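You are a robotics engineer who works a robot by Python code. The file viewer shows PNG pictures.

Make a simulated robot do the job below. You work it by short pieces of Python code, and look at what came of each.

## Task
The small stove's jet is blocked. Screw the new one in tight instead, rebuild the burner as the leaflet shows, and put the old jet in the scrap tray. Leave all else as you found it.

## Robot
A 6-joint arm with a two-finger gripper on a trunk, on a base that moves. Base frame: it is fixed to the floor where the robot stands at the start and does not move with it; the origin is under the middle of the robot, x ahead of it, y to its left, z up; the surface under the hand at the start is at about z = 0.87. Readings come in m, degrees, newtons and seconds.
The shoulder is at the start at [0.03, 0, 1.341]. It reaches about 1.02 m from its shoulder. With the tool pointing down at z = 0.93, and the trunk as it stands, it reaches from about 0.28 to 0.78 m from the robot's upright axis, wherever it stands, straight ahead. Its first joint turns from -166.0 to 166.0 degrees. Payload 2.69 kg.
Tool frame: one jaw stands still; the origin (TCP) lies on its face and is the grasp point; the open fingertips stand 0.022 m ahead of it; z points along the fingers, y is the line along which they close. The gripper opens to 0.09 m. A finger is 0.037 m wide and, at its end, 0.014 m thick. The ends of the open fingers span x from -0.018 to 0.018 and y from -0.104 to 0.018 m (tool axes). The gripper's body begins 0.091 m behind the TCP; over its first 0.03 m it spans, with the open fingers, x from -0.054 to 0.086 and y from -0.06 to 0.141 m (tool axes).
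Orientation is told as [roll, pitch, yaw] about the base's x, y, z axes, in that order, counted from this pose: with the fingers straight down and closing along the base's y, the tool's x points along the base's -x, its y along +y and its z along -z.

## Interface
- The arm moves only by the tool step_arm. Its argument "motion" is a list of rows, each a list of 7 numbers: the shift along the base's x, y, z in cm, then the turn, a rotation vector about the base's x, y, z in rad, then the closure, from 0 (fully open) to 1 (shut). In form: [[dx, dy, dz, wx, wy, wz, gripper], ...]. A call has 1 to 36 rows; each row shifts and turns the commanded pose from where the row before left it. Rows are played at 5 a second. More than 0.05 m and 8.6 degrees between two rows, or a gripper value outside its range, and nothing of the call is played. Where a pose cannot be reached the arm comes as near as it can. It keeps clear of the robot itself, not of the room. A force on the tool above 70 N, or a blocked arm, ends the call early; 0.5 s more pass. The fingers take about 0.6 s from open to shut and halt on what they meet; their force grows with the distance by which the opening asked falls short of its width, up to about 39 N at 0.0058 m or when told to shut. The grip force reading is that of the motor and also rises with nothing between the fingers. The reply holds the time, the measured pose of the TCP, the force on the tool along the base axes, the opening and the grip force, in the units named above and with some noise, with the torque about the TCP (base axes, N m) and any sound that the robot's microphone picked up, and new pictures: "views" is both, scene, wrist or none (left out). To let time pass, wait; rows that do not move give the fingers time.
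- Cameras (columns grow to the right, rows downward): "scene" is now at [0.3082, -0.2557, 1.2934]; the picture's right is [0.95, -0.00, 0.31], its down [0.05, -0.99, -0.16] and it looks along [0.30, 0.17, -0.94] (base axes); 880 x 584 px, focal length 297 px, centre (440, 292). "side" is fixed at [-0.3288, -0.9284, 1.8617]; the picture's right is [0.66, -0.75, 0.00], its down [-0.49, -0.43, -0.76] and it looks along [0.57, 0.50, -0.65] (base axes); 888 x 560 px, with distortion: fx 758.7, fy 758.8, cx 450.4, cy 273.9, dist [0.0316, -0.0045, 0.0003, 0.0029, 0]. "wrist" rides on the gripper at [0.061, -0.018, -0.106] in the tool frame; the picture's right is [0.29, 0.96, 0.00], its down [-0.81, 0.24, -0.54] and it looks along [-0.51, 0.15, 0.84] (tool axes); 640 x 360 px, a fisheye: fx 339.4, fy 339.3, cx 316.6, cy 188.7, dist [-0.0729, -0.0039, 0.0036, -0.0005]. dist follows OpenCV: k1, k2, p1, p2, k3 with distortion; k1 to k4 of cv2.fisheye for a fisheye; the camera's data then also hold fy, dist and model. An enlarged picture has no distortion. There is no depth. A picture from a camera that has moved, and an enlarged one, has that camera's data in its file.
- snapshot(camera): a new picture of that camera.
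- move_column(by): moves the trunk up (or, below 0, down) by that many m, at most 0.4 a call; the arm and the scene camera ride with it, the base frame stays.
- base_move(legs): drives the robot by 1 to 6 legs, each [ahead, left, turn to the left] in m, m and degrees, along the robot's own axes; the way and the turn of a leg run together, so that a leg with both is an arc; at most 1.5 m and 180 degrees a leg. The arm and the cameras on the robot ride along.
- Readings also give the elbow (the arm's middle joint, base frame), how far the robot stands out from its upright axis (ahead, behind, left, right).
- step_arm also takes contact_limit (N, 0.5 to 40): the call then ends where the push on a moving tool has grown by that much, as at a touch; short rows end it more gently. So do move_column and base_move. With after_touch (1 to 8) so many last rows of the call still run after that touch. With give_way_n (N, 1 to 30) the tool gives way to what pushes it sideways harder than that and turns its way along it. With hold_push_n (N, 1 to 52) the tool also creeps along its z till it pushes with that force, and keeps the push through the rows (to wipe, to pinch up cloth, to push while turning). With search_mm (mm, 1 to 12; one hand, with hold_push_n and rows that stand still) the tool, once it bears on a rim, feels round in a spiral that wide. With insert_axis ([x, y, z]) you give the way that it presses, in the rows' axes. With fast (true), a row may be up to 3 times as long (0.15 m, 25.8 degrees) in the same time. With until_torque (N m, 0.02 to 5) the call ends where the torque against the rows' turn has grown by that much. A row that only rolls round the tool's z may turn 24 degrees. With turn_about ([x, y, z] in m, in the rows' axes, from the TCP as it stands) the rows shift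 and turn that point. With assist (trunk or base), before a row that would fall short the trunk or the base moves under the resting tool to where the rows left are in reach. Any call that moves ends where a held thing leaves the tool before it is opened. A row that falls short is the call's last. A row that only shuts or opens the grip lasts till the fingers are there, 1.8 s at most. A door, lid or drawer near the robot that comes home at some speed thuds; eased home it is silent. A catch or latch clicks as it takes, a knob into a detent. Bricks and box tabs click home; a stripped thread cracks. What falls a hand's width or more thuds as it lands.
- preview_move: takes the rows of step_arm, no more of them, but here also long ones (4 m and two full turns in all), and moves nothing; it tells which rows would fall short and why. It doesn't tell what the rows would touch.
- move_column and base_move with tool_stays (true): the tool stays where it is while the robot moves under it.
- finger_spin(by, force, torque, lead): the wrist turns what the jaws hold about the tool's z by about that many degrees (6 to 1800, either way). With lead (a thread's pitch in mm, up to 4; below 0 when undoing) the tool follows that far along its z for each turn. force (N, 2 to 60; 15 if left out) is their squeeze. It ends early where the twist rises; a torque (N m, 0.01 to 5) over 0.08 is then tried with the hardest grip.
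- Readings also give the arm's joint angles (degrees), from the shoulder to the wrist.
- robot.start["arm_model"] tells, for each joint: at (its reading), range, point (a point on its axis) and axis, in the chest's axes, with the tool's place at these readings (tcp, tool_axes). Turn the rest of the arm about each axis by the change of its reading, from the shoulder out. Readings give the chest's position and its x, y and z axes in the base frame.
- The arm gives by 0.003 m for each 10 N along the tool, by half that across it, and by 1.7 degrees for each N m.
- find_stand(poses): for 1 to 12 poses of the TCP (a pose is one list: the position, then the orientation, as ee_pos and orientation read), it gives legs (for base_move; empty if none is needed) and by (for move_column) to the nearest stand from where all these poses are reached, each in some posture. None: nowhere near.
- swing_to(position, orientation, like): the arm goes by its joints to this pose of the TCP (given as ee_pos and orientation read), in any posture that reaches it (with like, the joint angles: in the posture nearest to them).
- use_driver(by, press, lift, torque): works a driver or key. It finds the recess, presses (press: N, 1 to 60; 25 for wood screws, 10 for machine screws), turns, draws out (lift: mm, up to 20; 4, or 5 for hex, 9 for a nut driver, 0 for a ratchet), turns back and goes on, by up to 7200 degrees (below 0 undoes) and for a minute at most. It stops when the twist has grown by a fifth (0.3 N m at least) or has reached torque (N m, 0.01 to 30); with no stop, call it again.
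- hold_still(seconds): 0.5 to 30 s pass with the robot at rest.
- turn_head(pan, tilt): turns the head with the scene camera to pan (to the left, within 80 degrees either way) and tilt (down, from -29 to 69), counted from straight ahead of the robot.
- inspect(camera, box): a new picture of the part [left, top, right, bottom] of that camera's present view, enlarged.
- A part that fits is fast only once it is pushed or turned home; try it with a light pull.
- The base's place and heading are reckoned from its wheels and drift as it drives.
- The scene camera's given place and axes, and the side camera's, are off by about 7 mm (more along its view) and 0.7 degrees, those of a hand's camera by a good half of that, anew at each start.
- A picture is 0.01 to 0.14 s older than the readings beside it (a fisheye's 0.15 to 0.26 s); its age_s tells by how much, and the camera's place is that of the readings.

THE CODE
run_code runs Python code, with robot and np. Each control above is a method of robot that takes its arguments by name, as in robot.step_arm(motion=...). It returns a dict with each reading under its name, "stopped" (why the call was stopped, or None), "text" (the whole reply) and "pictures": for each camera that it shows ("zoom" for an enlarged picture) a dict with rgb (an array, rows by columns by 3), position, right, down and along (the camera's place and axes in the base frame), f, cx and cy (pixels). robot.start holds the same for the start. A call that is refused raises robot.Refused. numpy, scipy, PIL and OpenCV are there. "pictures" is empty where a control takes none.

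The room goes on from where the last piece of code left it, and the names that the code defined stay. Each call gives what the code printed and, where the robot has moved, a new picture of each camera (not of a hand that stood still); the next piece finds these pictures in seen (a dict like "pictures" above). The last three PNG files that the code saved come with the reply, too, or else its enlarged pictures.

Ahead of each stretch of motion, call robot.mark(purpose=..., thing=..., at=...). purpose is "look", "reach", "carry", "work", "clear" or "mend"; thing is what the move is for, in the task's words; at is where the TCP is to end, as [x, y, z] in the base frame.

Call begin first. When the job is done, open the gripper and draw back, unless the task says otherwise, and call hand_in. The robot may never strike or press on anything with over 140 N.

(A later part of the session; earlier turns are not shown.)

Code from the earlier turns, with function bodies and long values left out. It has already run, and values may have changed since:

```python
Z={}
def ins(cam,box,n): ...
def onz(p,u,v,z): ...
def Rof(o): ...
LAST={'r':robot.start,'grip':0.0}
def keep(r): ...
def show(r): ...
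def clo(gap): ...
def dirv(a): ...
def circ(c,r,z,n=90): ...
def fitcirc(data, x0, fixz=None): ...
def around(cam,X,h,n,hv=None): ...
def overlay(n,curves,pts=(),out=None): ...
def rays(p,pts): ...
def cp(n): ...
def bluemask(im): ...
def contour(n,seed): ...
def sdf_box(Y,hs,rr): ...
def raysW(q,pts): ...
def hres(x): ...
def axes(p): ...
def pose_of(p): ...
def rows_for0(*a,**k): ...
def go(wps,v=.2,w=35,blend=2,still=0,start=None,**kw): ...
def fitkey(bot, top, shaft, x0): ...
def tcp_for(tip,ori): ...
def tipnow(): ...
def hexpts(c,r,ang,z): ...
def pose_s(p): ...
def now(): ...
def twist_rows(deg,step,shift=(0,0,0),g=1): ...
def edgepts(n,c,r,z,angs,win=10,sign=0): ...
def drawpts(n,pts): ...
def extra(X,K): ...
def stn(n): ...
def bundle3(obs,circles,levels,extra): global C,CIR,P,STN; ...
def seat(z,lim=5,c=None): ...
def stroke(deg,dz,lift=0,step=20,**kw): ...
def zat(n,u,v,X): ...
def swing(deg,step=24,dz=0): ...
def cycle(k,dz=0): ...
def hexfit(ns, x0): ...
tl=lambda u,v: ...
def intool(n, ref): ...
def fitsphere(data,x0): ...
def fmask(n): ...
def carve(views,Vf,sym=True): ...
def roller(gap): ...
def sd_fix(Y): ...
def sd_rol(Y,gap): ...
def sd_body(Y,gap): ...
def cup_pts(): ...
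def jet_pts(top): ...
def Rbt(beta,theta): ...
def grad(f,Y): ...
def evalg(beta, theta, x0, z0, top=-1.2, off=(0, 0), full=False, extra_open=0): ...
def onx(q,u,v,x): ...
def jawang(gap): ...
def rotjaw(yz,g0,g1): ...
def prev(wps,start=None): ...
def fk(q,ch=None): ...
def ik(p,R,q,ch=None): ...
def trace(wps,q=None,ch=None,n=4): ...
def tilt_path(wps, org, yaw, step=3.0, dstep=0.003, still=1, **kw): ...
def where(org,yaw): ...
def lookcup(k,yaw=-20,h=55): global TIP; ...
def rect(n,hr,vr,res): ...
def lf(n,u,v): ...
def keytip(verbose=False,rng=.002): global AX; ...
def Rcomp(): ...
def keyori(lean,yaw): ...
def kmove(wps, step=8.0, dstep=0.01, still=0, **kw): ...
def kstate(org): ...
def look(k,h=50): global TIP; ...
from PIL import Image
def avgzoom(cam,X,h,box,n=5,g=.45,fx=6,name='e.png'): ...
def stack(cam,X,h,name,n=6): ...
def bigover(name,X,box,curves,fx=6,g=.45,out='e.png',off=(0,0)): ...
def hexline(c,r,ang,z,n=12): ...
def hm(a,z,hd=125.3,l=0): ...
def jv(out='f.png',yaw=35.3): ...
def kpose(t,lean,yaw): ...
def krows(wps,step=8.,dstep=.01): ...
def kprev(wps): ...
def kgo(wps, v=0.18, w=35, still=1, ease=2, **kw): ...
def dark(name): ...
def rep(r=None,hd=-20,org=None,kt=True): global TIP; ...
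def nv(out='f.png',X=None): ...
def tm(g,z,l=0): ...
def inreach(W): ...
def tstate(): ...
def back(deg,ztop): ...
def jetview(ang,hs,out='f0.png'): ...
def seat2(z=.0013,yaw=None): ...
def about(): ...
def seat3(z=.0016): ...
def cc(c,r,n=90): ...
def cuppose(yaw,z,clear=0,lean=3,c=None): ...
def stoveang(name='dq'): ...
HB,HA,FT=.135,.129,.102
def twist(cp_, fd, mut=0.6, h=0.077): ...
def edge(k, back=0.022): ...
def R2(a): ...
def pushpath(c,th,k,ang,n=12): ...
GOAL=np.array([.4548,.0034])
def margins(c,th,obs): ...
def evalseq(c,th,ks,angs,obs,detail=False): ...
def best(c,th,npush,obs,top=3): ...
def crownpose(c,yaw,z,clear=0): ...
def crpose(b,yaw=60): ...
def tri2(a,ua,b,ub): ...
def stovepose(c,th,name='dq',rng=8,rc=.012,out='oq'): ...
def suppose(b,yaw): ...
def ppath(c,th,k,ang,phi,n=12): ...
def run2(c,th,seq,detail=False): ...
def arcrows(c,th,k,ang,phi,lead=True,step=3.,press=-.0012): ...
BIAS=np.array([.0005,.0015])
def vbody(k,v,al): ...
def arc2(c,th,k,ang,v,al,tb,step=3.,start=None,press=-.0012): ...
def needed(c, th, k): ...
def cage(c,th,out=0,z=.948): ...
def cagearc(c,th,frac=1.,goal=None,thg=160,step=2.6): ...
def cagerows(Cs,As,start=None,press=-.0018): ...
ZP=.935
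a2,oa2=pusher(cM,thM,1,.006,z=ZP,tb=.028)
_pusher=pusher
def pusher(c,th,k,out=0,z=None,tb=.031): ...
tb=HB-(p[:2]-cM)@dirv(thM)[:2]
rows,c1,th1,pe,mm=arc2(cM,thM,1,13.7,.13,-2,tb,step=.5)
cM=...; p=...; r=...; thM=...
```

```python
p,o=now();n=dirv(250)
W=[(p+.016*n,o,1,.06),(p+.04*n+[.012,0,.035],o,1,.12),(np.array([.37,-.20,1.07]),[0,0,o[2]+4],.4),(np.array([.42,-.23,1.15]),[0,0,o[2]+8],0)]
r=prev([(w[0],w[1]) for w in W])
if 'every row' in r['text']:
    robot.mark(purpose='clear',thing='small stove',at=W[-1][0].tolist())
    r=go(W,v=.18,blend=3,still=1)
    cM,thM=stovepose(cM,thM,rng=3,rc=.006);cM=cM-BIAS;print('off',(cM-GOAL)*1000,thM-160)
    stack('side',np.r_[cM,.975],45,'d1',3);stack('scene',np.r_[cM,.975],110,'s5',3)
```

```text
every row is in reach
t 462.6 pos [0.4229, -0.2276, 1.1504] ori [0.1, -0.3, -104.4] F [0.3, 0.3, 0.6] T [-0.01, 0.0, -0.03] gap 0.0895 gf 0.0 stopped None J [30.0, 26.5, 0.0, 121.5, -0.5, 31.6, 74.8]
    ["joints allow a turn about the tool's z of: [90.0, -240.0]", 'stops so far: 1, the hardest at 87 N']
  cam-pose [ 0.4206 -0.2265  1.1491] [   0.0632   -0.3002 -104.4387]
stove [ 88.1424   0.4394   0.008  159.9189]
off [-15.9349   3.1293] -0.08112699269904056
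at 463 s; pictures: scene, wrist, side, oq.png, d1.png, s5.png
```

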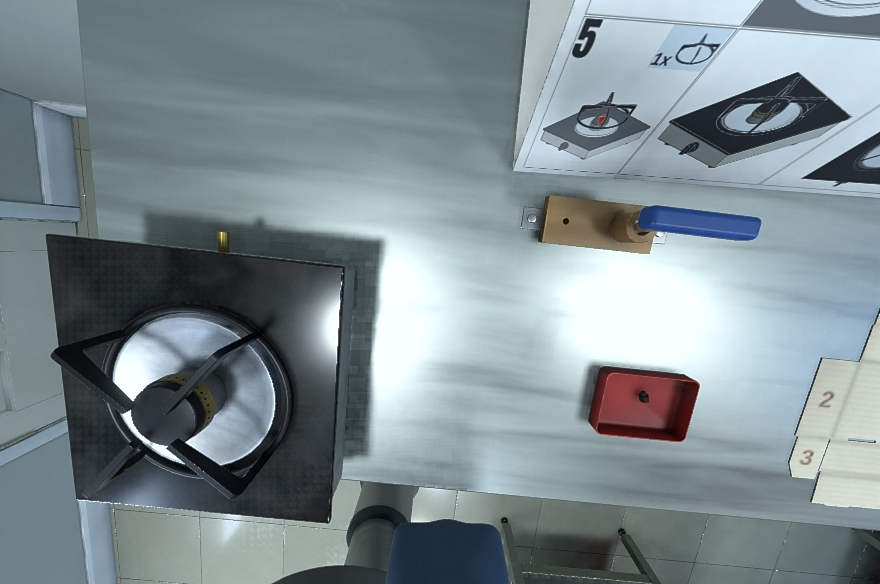

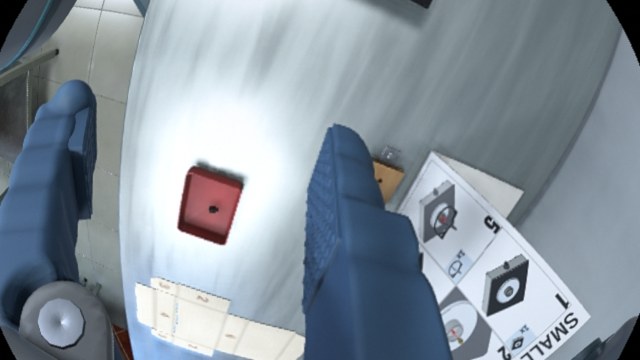

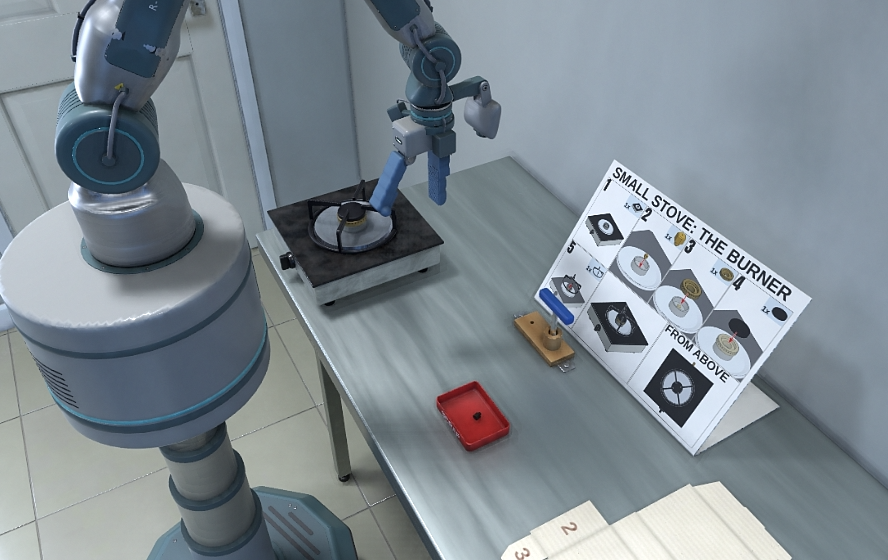

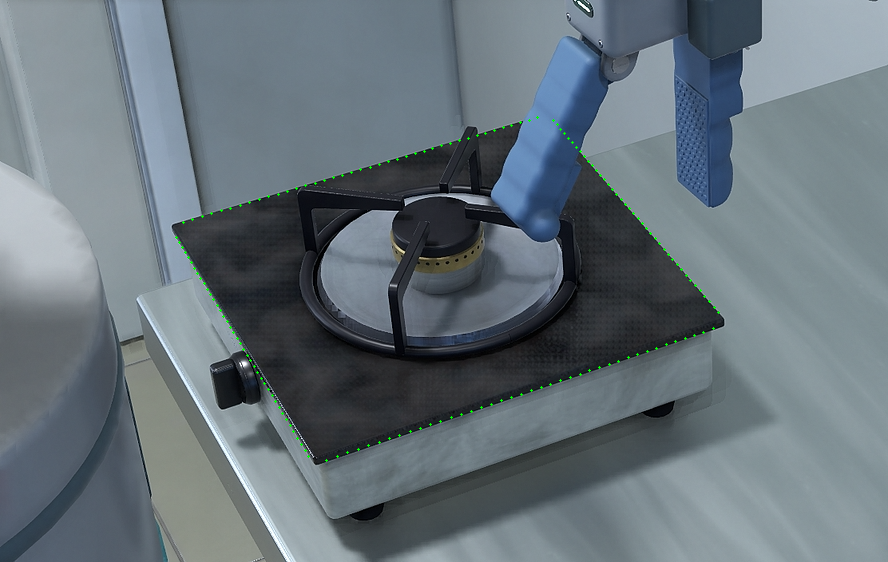

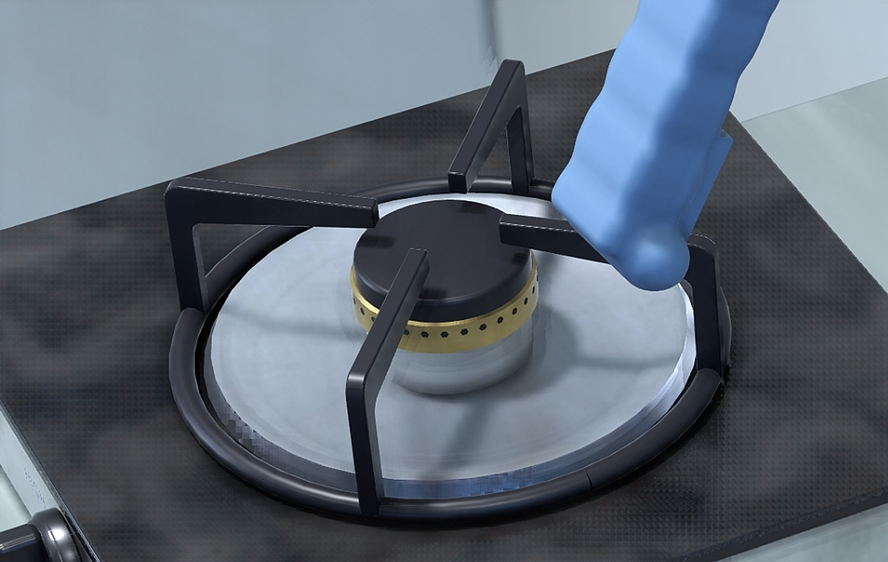

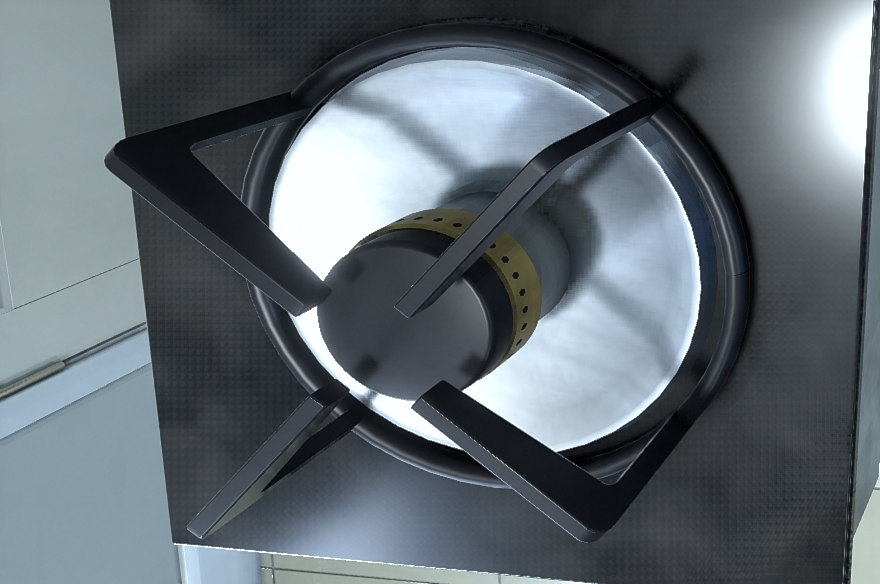

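```python
q=cp('s5')
T_=[onz(q,*uv,1.0057) for uv in[(401,311),(540,165),(419,404),(592,534),(300,309),(112,158),(316,400),(195,533)]]
for i in range(4):
    d=T_[2*i+1]-T_[2*i];print('arm heading',np.degrees(np.arctan2(d[1],d[0]))%90)
print('support centre',np.mean(T_[::2],0),'stove',cM)
x,res=fitcirc([('d1',[(355,305),(372,330),(400,347),(440,353),(480,348),(515,328),(535,300)])],[.44,.006,.0287],fixz=.9708);print('crown',x,res)
x,res=fitcirc([('d1',[(388,372),(410,387),(445,394),(480,390),(510,377),(530,352)])],[.44,.006,.025],fixz=.951);print('cup foot',x,res)
a=robot.start['pictures']['side']['rgb'];b=robot.snapshot(camera='side')['pictures']['side']['rgb']
bx=(230,130,888,560)
Image.fromarray(np.vstack([a[bx[1]:bx[3],bx[0]:bx[2]],b[bx[1]:bx[3],bx[0]:bx[2]]])).resize((987,1290),Image.LANCZOS).save('cmp.png')
around('side',np.array([.36,-.44,.9]),75,'d2',55)
around('side',np.r_[cM+.15*dirv(160)[:2],.91],30,'d3')
```

```text
arm heading 30.444690381371352
arm heading 32.26310417103289
arm heading 30.04925398852883
arm heading 31.513262806320938
support centre [0.437  0.0039 1.0057] stove [0.4389 0.0065]
crown [0.4379 0.0056 0.0279] [ 0.61 -0.83 -0.15  0.19  0.69 -0.43 -0.08]
cup foot [0.439  0.0049 0.0237] [ 0.02 -0.02  0.01 -0.03  0.04 -0.02]
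at 463 s; pictures: cmp.png, d2.png, d3.png
```

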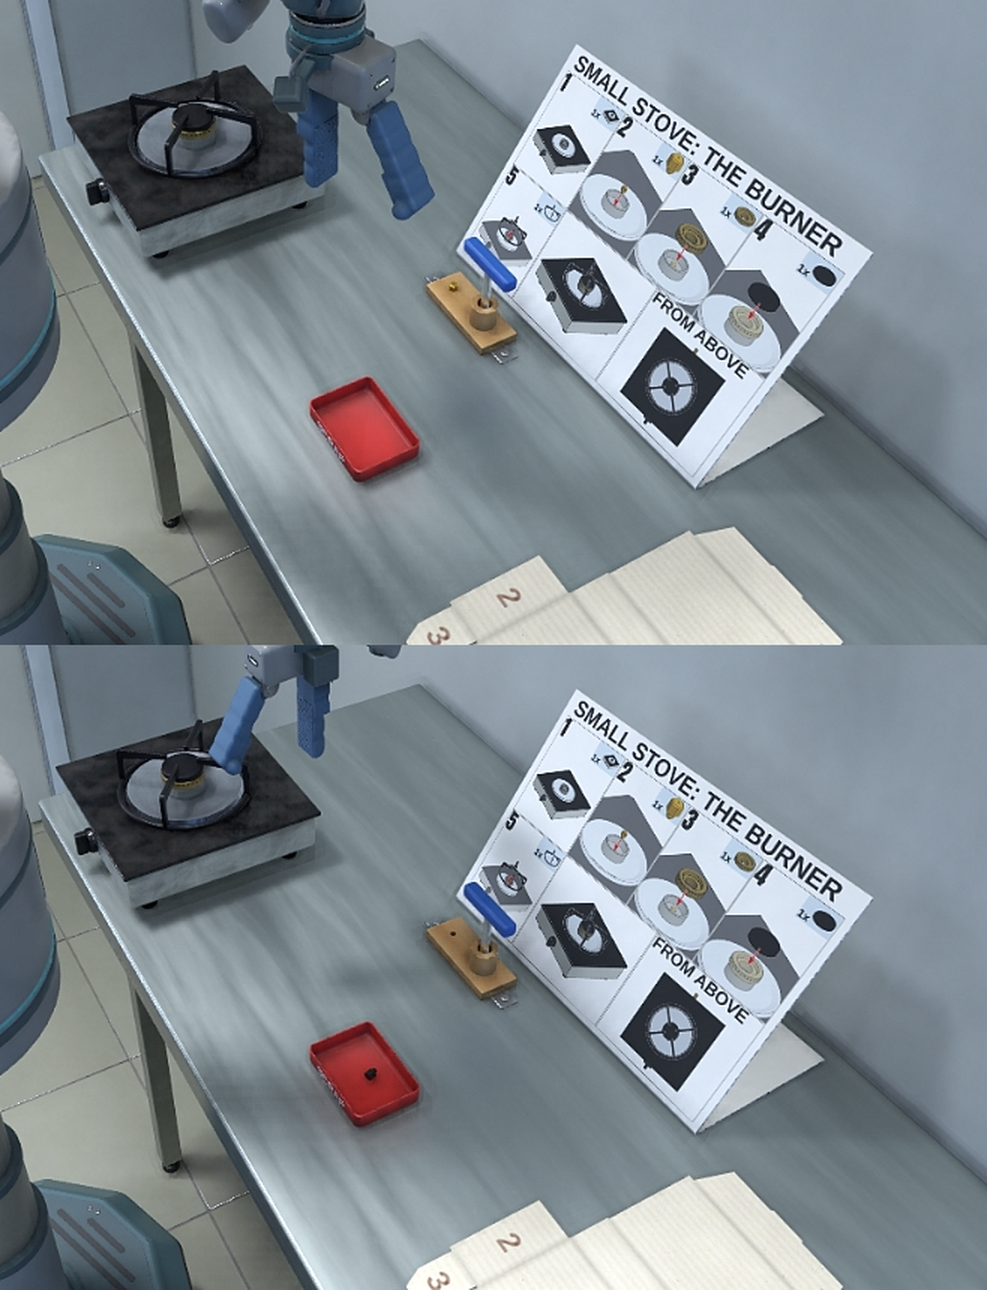

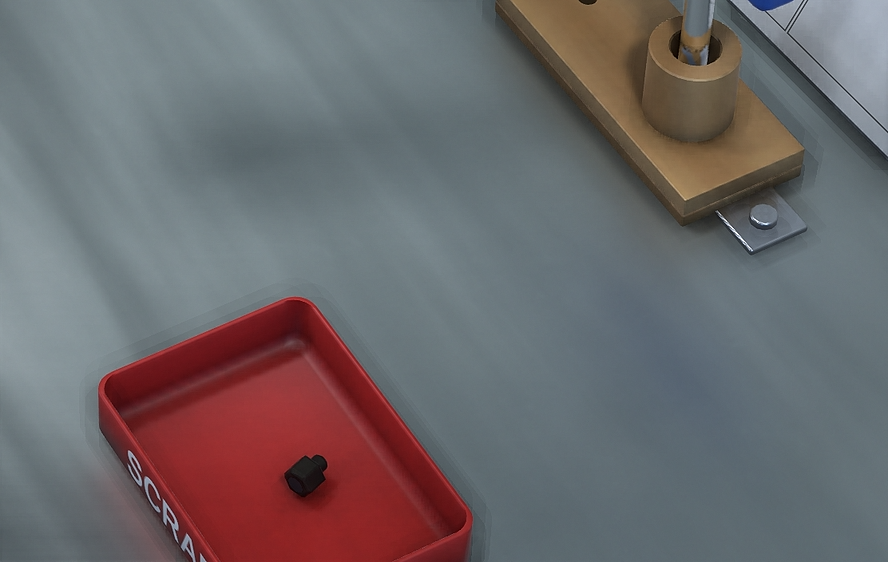

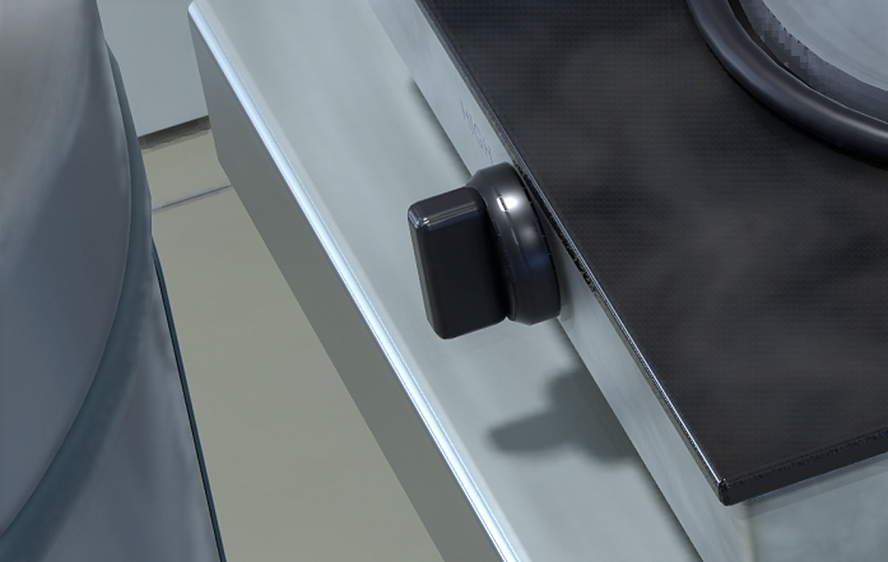

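```python
Z['s7']=robot.snapshot(camera='scene')['pictures']['scene'];q=cp('s7')
K=[onz(q,*uv,.949) for uv in[(47,235),(343,267),(329,521),(77,499)]];print(np.round(K,4),'centre',np.mean(K,0))
print('edge headings',[round(np.degrees(np.arctan2(*(K[(i+1)%4]-K[i])[[1,0]]))%90,1) for i in range(4)])
for us,ud in[((401,311),(501,218)),((419,404),(421,253)),((316,400),(377,199)),((300,309),(457,174))]:print(tri2('s5',us,'d1',ud))
x,res=fitcirc([('s5',[(400,217),(430,209),(462,210),(505,233),(528,260),(540,290),(540,315),(528,343)])],[.44,.006,.0287],fixz=.9708);print('crown by scene',x,res)
x,res=fitcirc([('s5',[(318,315),(323,350),(345,381),(380,397),(410,400),(333,270),(365,248)])],[.44,.006,.027],fixz=.992);print('cap top by scene',x,res)
x,res=fitcirc([('s5',[(470,60),(400,70),(340,103),(560,82),(650,152),(688,215),(701,285),(680,355),(620,420),(560,444),(272,205)])],[.44,.006,.075],fixz=.957);print('bowl rim by scene',x,res)
x,res=fitcirc([('s5',[(470,24),(390,35),(320,73),(560,39),(620,69),(710,152),(740,225),(749,290),(735,355),(500,487),(400,466),(245,190),(270,335)])],[.44,.006,.089],fixz=.953);print('ring by scene',x,res)
overlay('s5',[circ(x,x[2],.953,120)],[],'o1')
```

```text
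[[ 0.6081  0.0825  0.949 ]
 [ 0.5206 -0.1601  0.949 ]
 [ 0.2701 -0.0689  0.949 ]
 [ 0.3566  0.1745  0.949 ]] centre [0.4388 0.007  0.949 ]
edge headings [np.float64(70.1), np.float64(70.0), np.float64(70.4), np.float64(69.9)]
(array([ 0.4474, -0.0131,  1.0053]), np.float64(0.0002497308141233885))
(array([ 0.4187, -0.0074,  1.0061]), np.float64(0.0007077002286807682))
(array([0.4273, 0.0207, 1.0066]), np.float64(0.0008807575612400427))
(array([0.4549, 0.0149, 1.0053]), np.float64(0.00018947214880177398))
crown by scene [0.4374 0.0072 0.0297] [-0.13 -0.13  0.47 -0.08 -0.25 -0.    0.03  0.08]
cap top by scene [0.4377 0.0043 0.026 ] [-1.18  0.29  1.35  0.12 -0.89 -0.44  0.75]
bowl rim by scene [0.4396 0.0049 0.0733] [ 0.17 -0.67 -1.47  0.38  0.05  0.46  0.67 -0.66 -0.43 -0.12  1.62]
ring by scene [0.435  0.0068 0.0898] [ 0.04 -0.45 -1.38  0.97  0.74  1.52 -0.27 -0.58 -1.64 -0.93  2.57 -0.38 -0.2 ]
at 463 s; pictures: o1.png
```

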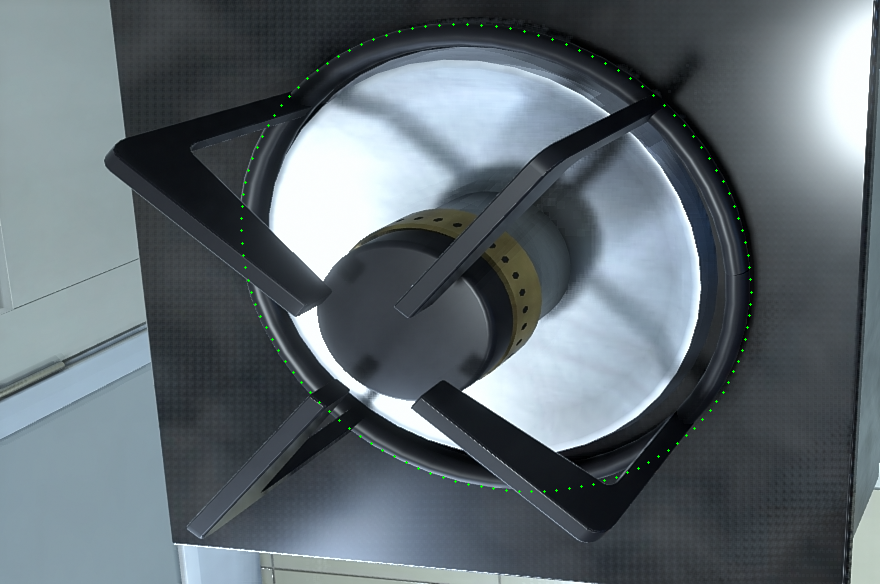

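```python
SC=np.array([.4370,.0038,.9985]);hy=-58.9;og=[0,0,hy];ny=dirv(hy+90)
gs=SC+.055*dirv(hy)+.0033*ny
W=[(gs+[-.008,-.04,.085],[0,0,hy-8],clo(.04)),(gs+.004*ny+[0,0,.04],og,clo(.028),.12),(gs+.004*ny+[0,0,.028],og,clo(.028),.05)]
r=prev([(w[0],w[1]) for w in W]+[(gs,og)])
if 'every row' in r['text']:
    robot.mark(purpose='mend',thing='pan support, turned by the pushes',at=gs.round(4).tolist())
    r=go(W,v=.18,blend=3,still=1)
    p,o=now();print('clearance',(p-gs)@ny*1000,'along',(p-gs)@dirv(hy)*1000)
    ins('wrist',[200,40,400,240],'w1');overlay('w1',[SC+[0,0,.0072]+np.linspace(.02,.08,30)[:,None]*dirv(hy)],[],'o1')
```

```text
every row is in reach
t 466.1 pos [0.4733, -0.042, 1.0264] ori [0.2, 0.0, -58.7] F [0.0, 0.0, -1.1] T [0.01, 0.03, 0.01] gap 0.0281 gf 0.1 stopped None J [5.4, 41.9, 0.0, 122.5, 0.4, 15.3, 53.0]
    ["joints allow a turn about the tool's z of: [120.0, -220.0]", 'stops so far: 1, the hardest at 87 N']
  cam-pose [ 0.4707 -0.0411  1.026 ] [  0.151   -0.0152 -58.7557]
clearance 2.347350021308295 along 0.8979244948847152
at 466 s; pictures: scene, wrist, side, w1.png, o1.png
```

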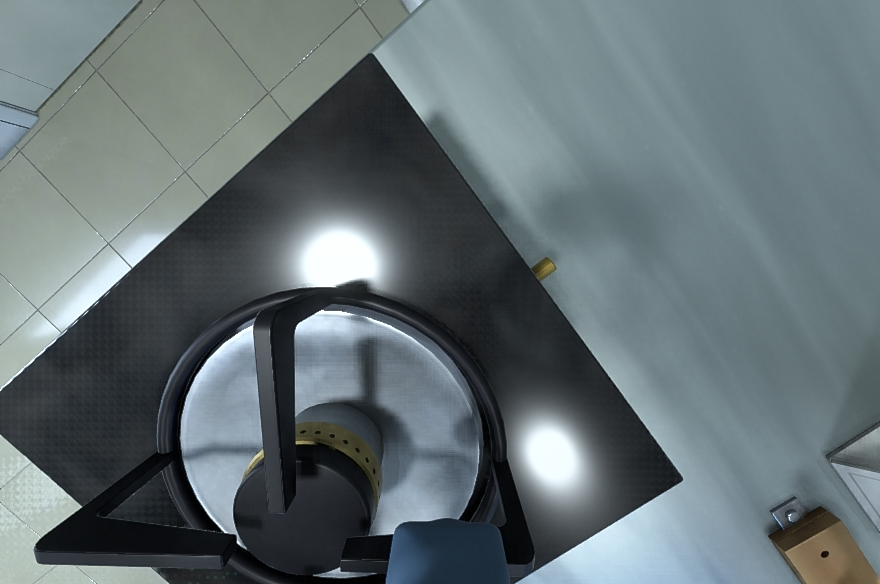

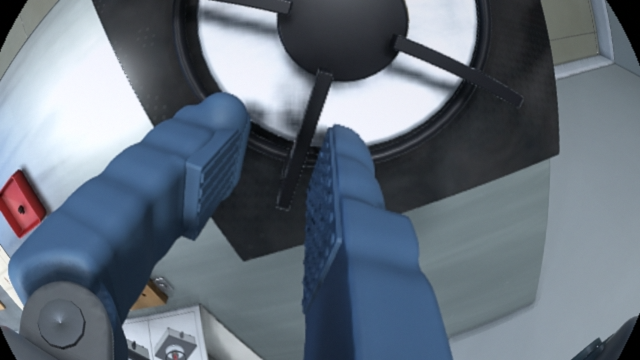

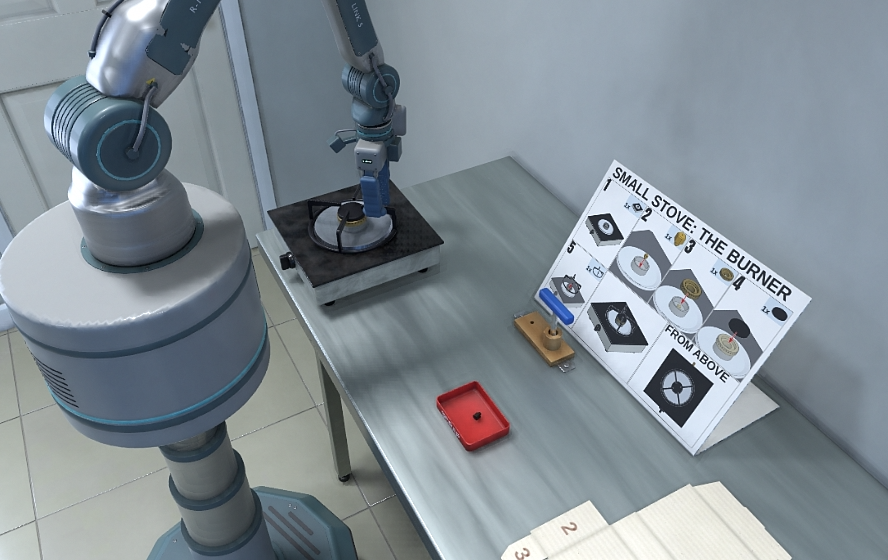

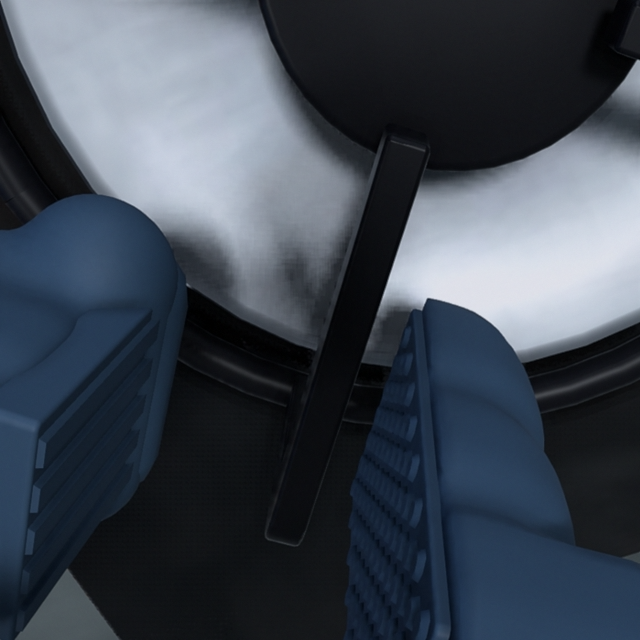

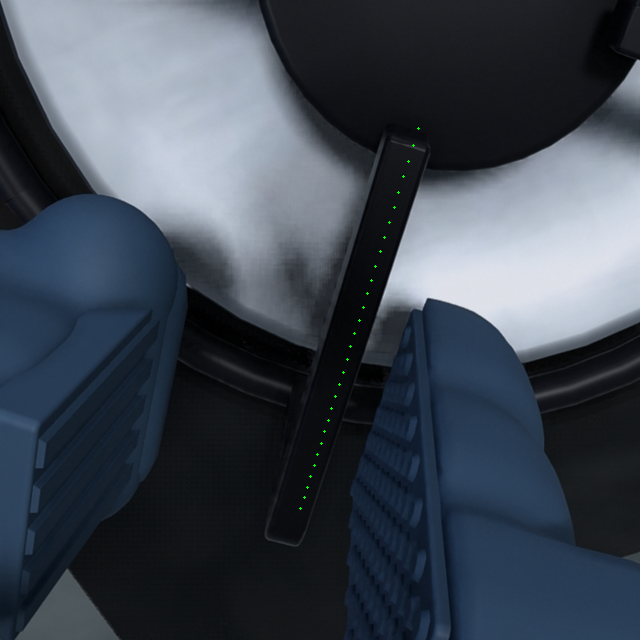

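```python
robot.mark(purpose='mend',thing='pan support, turned by the pushes',at=gs.round(4).tolist())
r=go([(gs+.003*ny+[0,0,.01],og,clo(.022),.07),(gs+.0025*ny,og,clo(.018),.04)],blend=2)
p,o=now();d=(gs-p)*100
r=keep(robot.step_arm(motion=[[d[0],d[1],d[2],0,0,0,clo(.013)],[0,0,0,0,0,0,1]]));LAST['grip']=1;show(r)
p,o=now();Z['s7']=robot.snapshot(camera='scene')['pictures']['scene']
sc=p+Rof(o)@np.array([.0555,-.0038,0]);print('support centre by the grip',sc,o)
sh=(np.array([.4388,.0063,0])-[sc[0],sc[1],0])*100;dy=np.radians(-64.9-o[2]);print(sh,np.degrees(dy))
rows=[[sh[0]*f,sh[1]*f,0,0,0,dy*f,1] for f in(.15,.35,.35,.15)]
r=keep(robot.step_arm(motion=rows,turn_about=(sc-p).tolist()));show(r)
p,o=now();print('support centre',p+Rof(o)@np.array([.0555,-.0038,0]),'heading',o[2]+90)
stack('side',np.r_[cM,.975],45,'d1',2)
```

```text
t 467.1 pos [0.4733, -0.0404, 1.0003] ori [0.0, 0.1, -58.7] F [-0.7, 0.0, 0.2] T [0.04, 0.0, 0.02] gap 0.0175 gf 0.1 stopped None J [5.2, 45.6, 0.0, 121.2, 0.4, 13.0, 53.1]
    ["joints allow a turn about the tool's z of: [120.0, -220.0]", 'stops so far: 1, the hardest at 87 N']
  cam-pose [ 0.4719 -0.0403  1.    ] [ -0.0362   0.1165 -58.7334]
t 468.0 pos [0.4704, -0.0421, 0.9975] ori [-0.1, 0.2, -58.7] F [0.5, -0.3, -0.2] T [0.0, 0.09, 0.0] gap 0.0061 gf 38.4 stopped None J [5.5, 45.9, 0.0, 121.5, 0.5, 12.7, 52.7]
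    ["joints allow a turn about the tool's z of: [120.0, -220.0]", 'stops so far: 1, the hardest at 87 N']
support centre by the grip [0.4366 0.0034 0.9976] [ -0.1885   0.2387 -58.7084]
[0.2186 0.292  0.    ] -6.191647617195166
t 469.2 pos [0.4675, -0.0427, 0.9976] ori [-0.4, 0.1, -65.0] F [-0.4, -0.1, 0.4] T [-0.1, 0.16, 0.04] gap 0.0061 gf 38.9 stopped None J [5.6, 45.8, 0.0, 121.9, 0.1, 12.4, 59.3]
    ["joints allow a turn about the tool's z of: [110.0, -230.0]", 'stops so far: 1, the hardest at 87 N']
support centre [0.4384 0.006  0.9971] heading 25.037364094236935
at 469 s; pictures: scene, wrist, side, d1.png
```

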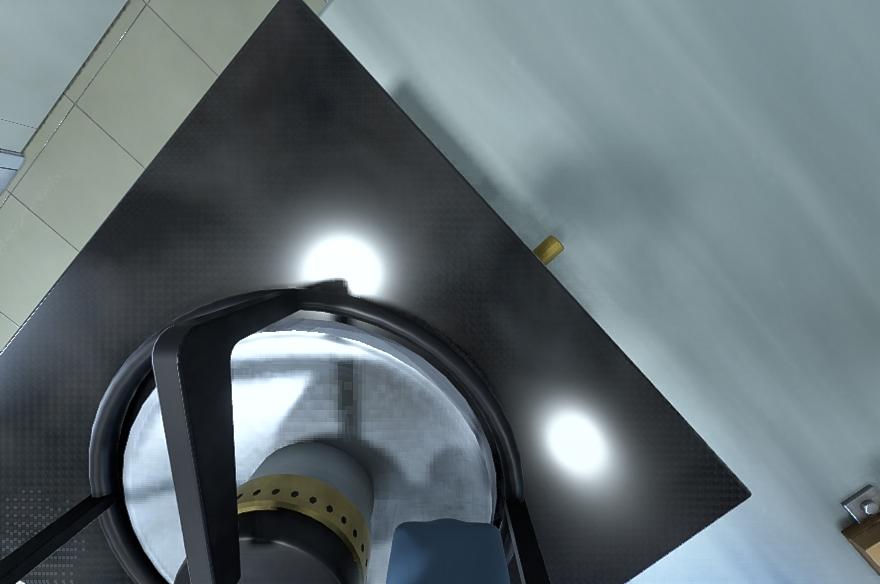

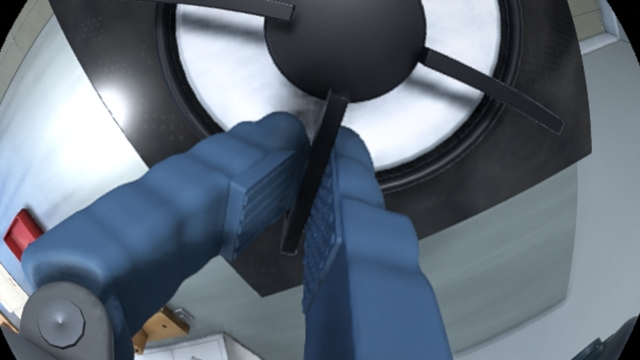

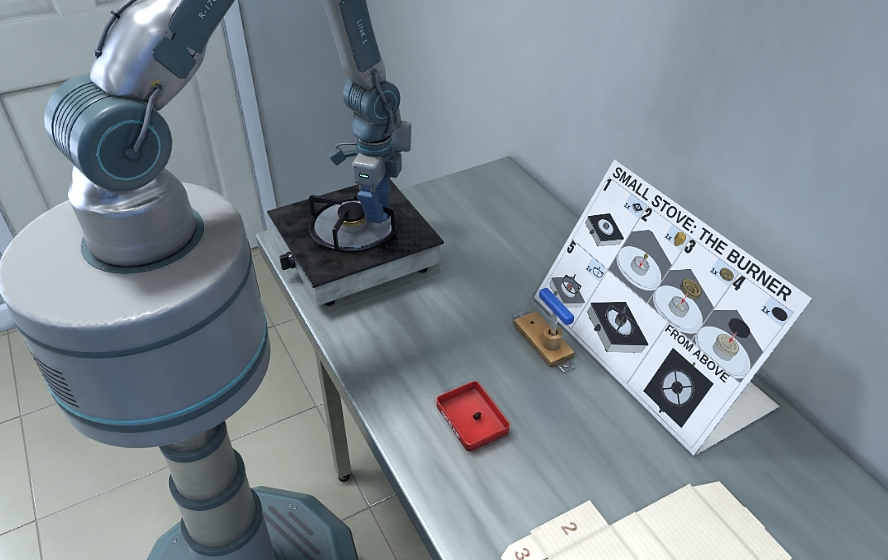

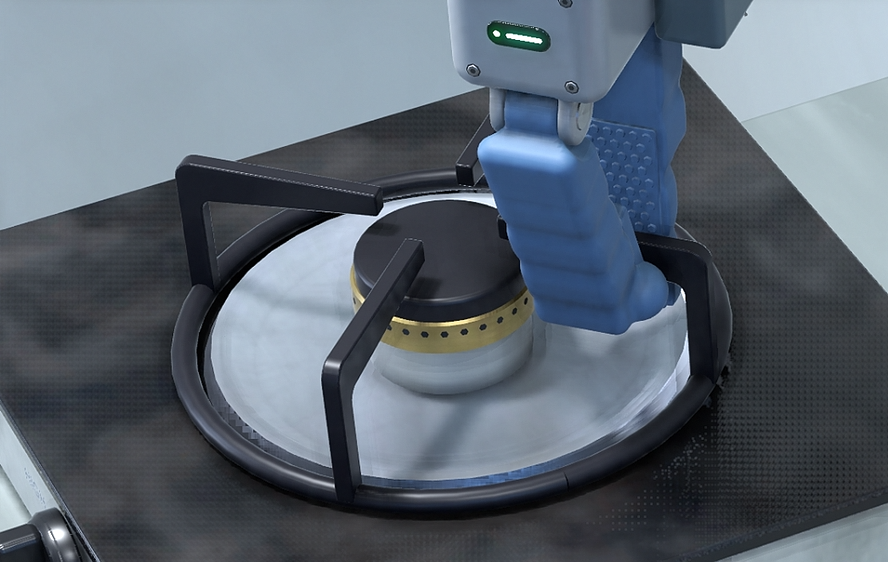

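```python
p,o=now();n=dirv(o[2]+90);c=clo(.024);E_=np.array([.47,-.2,1.17])
robot.mark(purpose='clear',thing='pan support',at=E_.tolist())
r=go([(p+[0,0,.0002],None,clo(.013),.001),(p+.0035*n+[0,0,.0005],None,c,.012),(p+.0035*n+[0,0,.05],None,c,.1),(p+[0,-.04,.12],None,.3),(E_,None,0)],v=.18,blend=2,still=1)
stack('side',np.r_[cM,.975],45,'d1',3);stack('scene',np.r_[cM,.975],110,'s5',3)
cM,thM=stovepose(cM,thM,rng=3,rc=.006);cM=cM-BIAS;print('off',(cM-GOAL)*1000,thM-160)
overlay('s5',[np.r_[cM,1.0057]+np.linspace(.02,.085,20)[:,None]*dirv(25+90*k) for k in range(4)]+[circ(cM,.0287,.9708,50)],[],'o1')
overlay('d1',[np.r_[cM,1.0057]+np.linspace(.02,.085,20)[:,None]*dirv(25+90*k) for k in range(4)]+[circ(cM,.0287,.9708,50),circ(cM,.0885,.9515,120)],[],'o2')
```

```text
t 472.9 pos [0.4719, -0.1997, 1.1683] ori [0.0, 0.0, -64.8] F [-0.2, 0.5, -0.6] T [0.0, 0.02, 0.01] gap 0.09 gf 0.1 stopped None J [24.3, 27.5, 0.0, 115.3, 0.0, 37.0, 40.5]
    ["joints allow a turn about the tool's z of: [130.0, -210.0]", 'stops so far: 1, the hardest at 87 N']
  cam-pose [ 0.4702 -0.1994  1.1679] [ -0.0132  -0.043  -64.8202]
stove [ 91.3829   0.4399   0.0075 159.9189]
off [-15.4349   2.6293] -0.08112699269904056
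at 473 s; pictures: scene, wrist, side, oq.png, o1.png, o2.png
```

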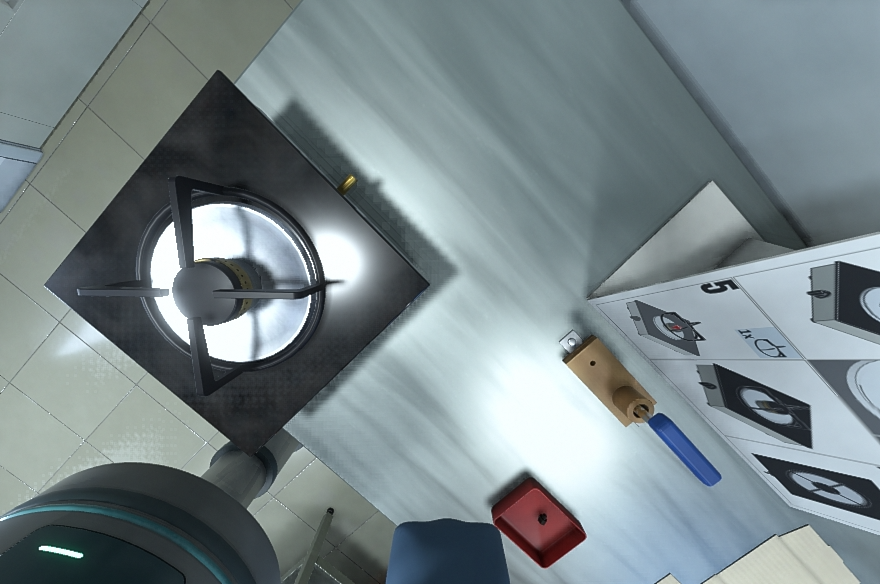

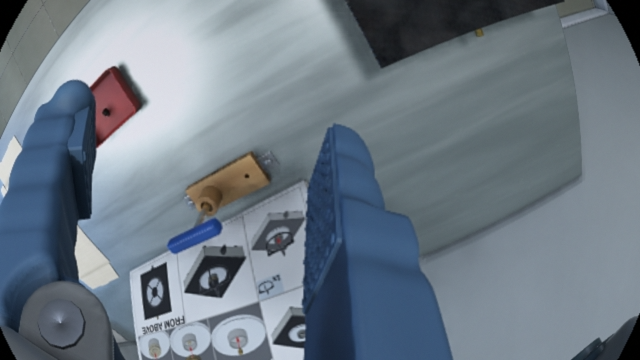

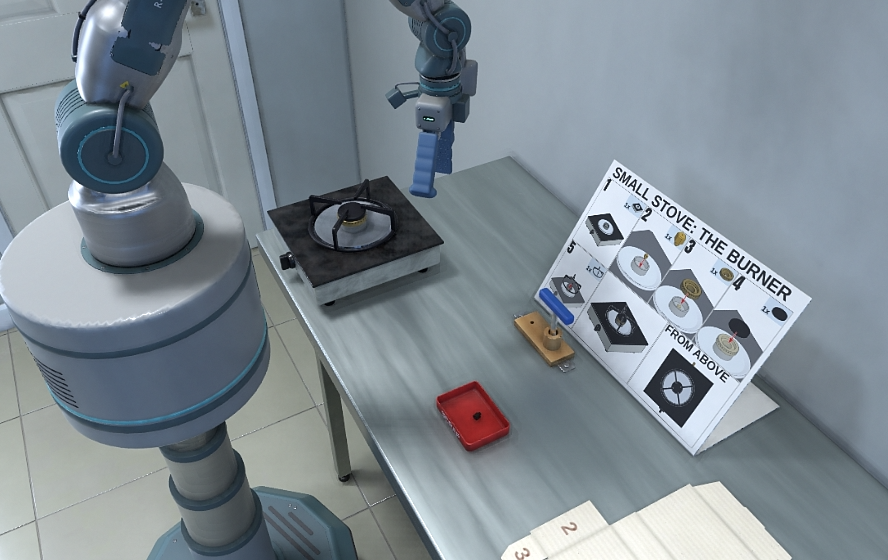

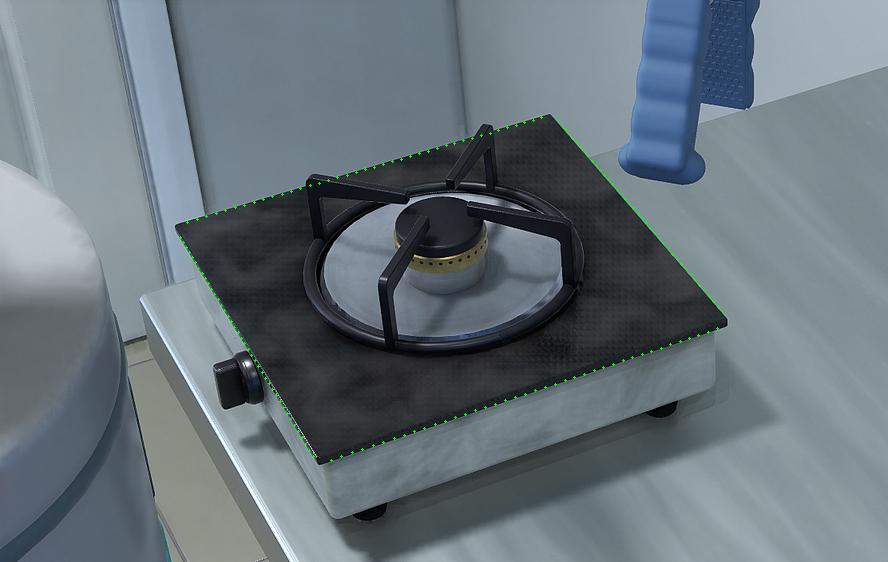

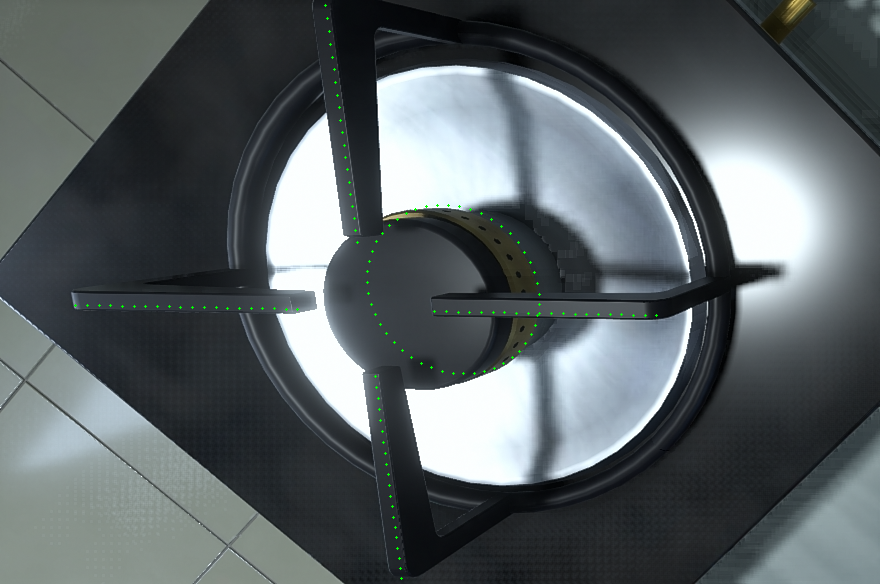

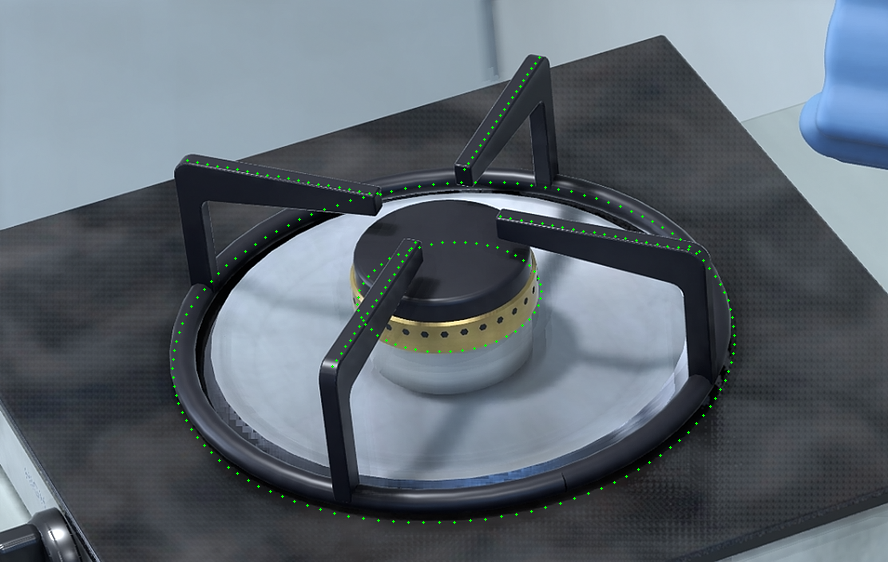

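Request:
hand_in()

```text
Handed in.
```

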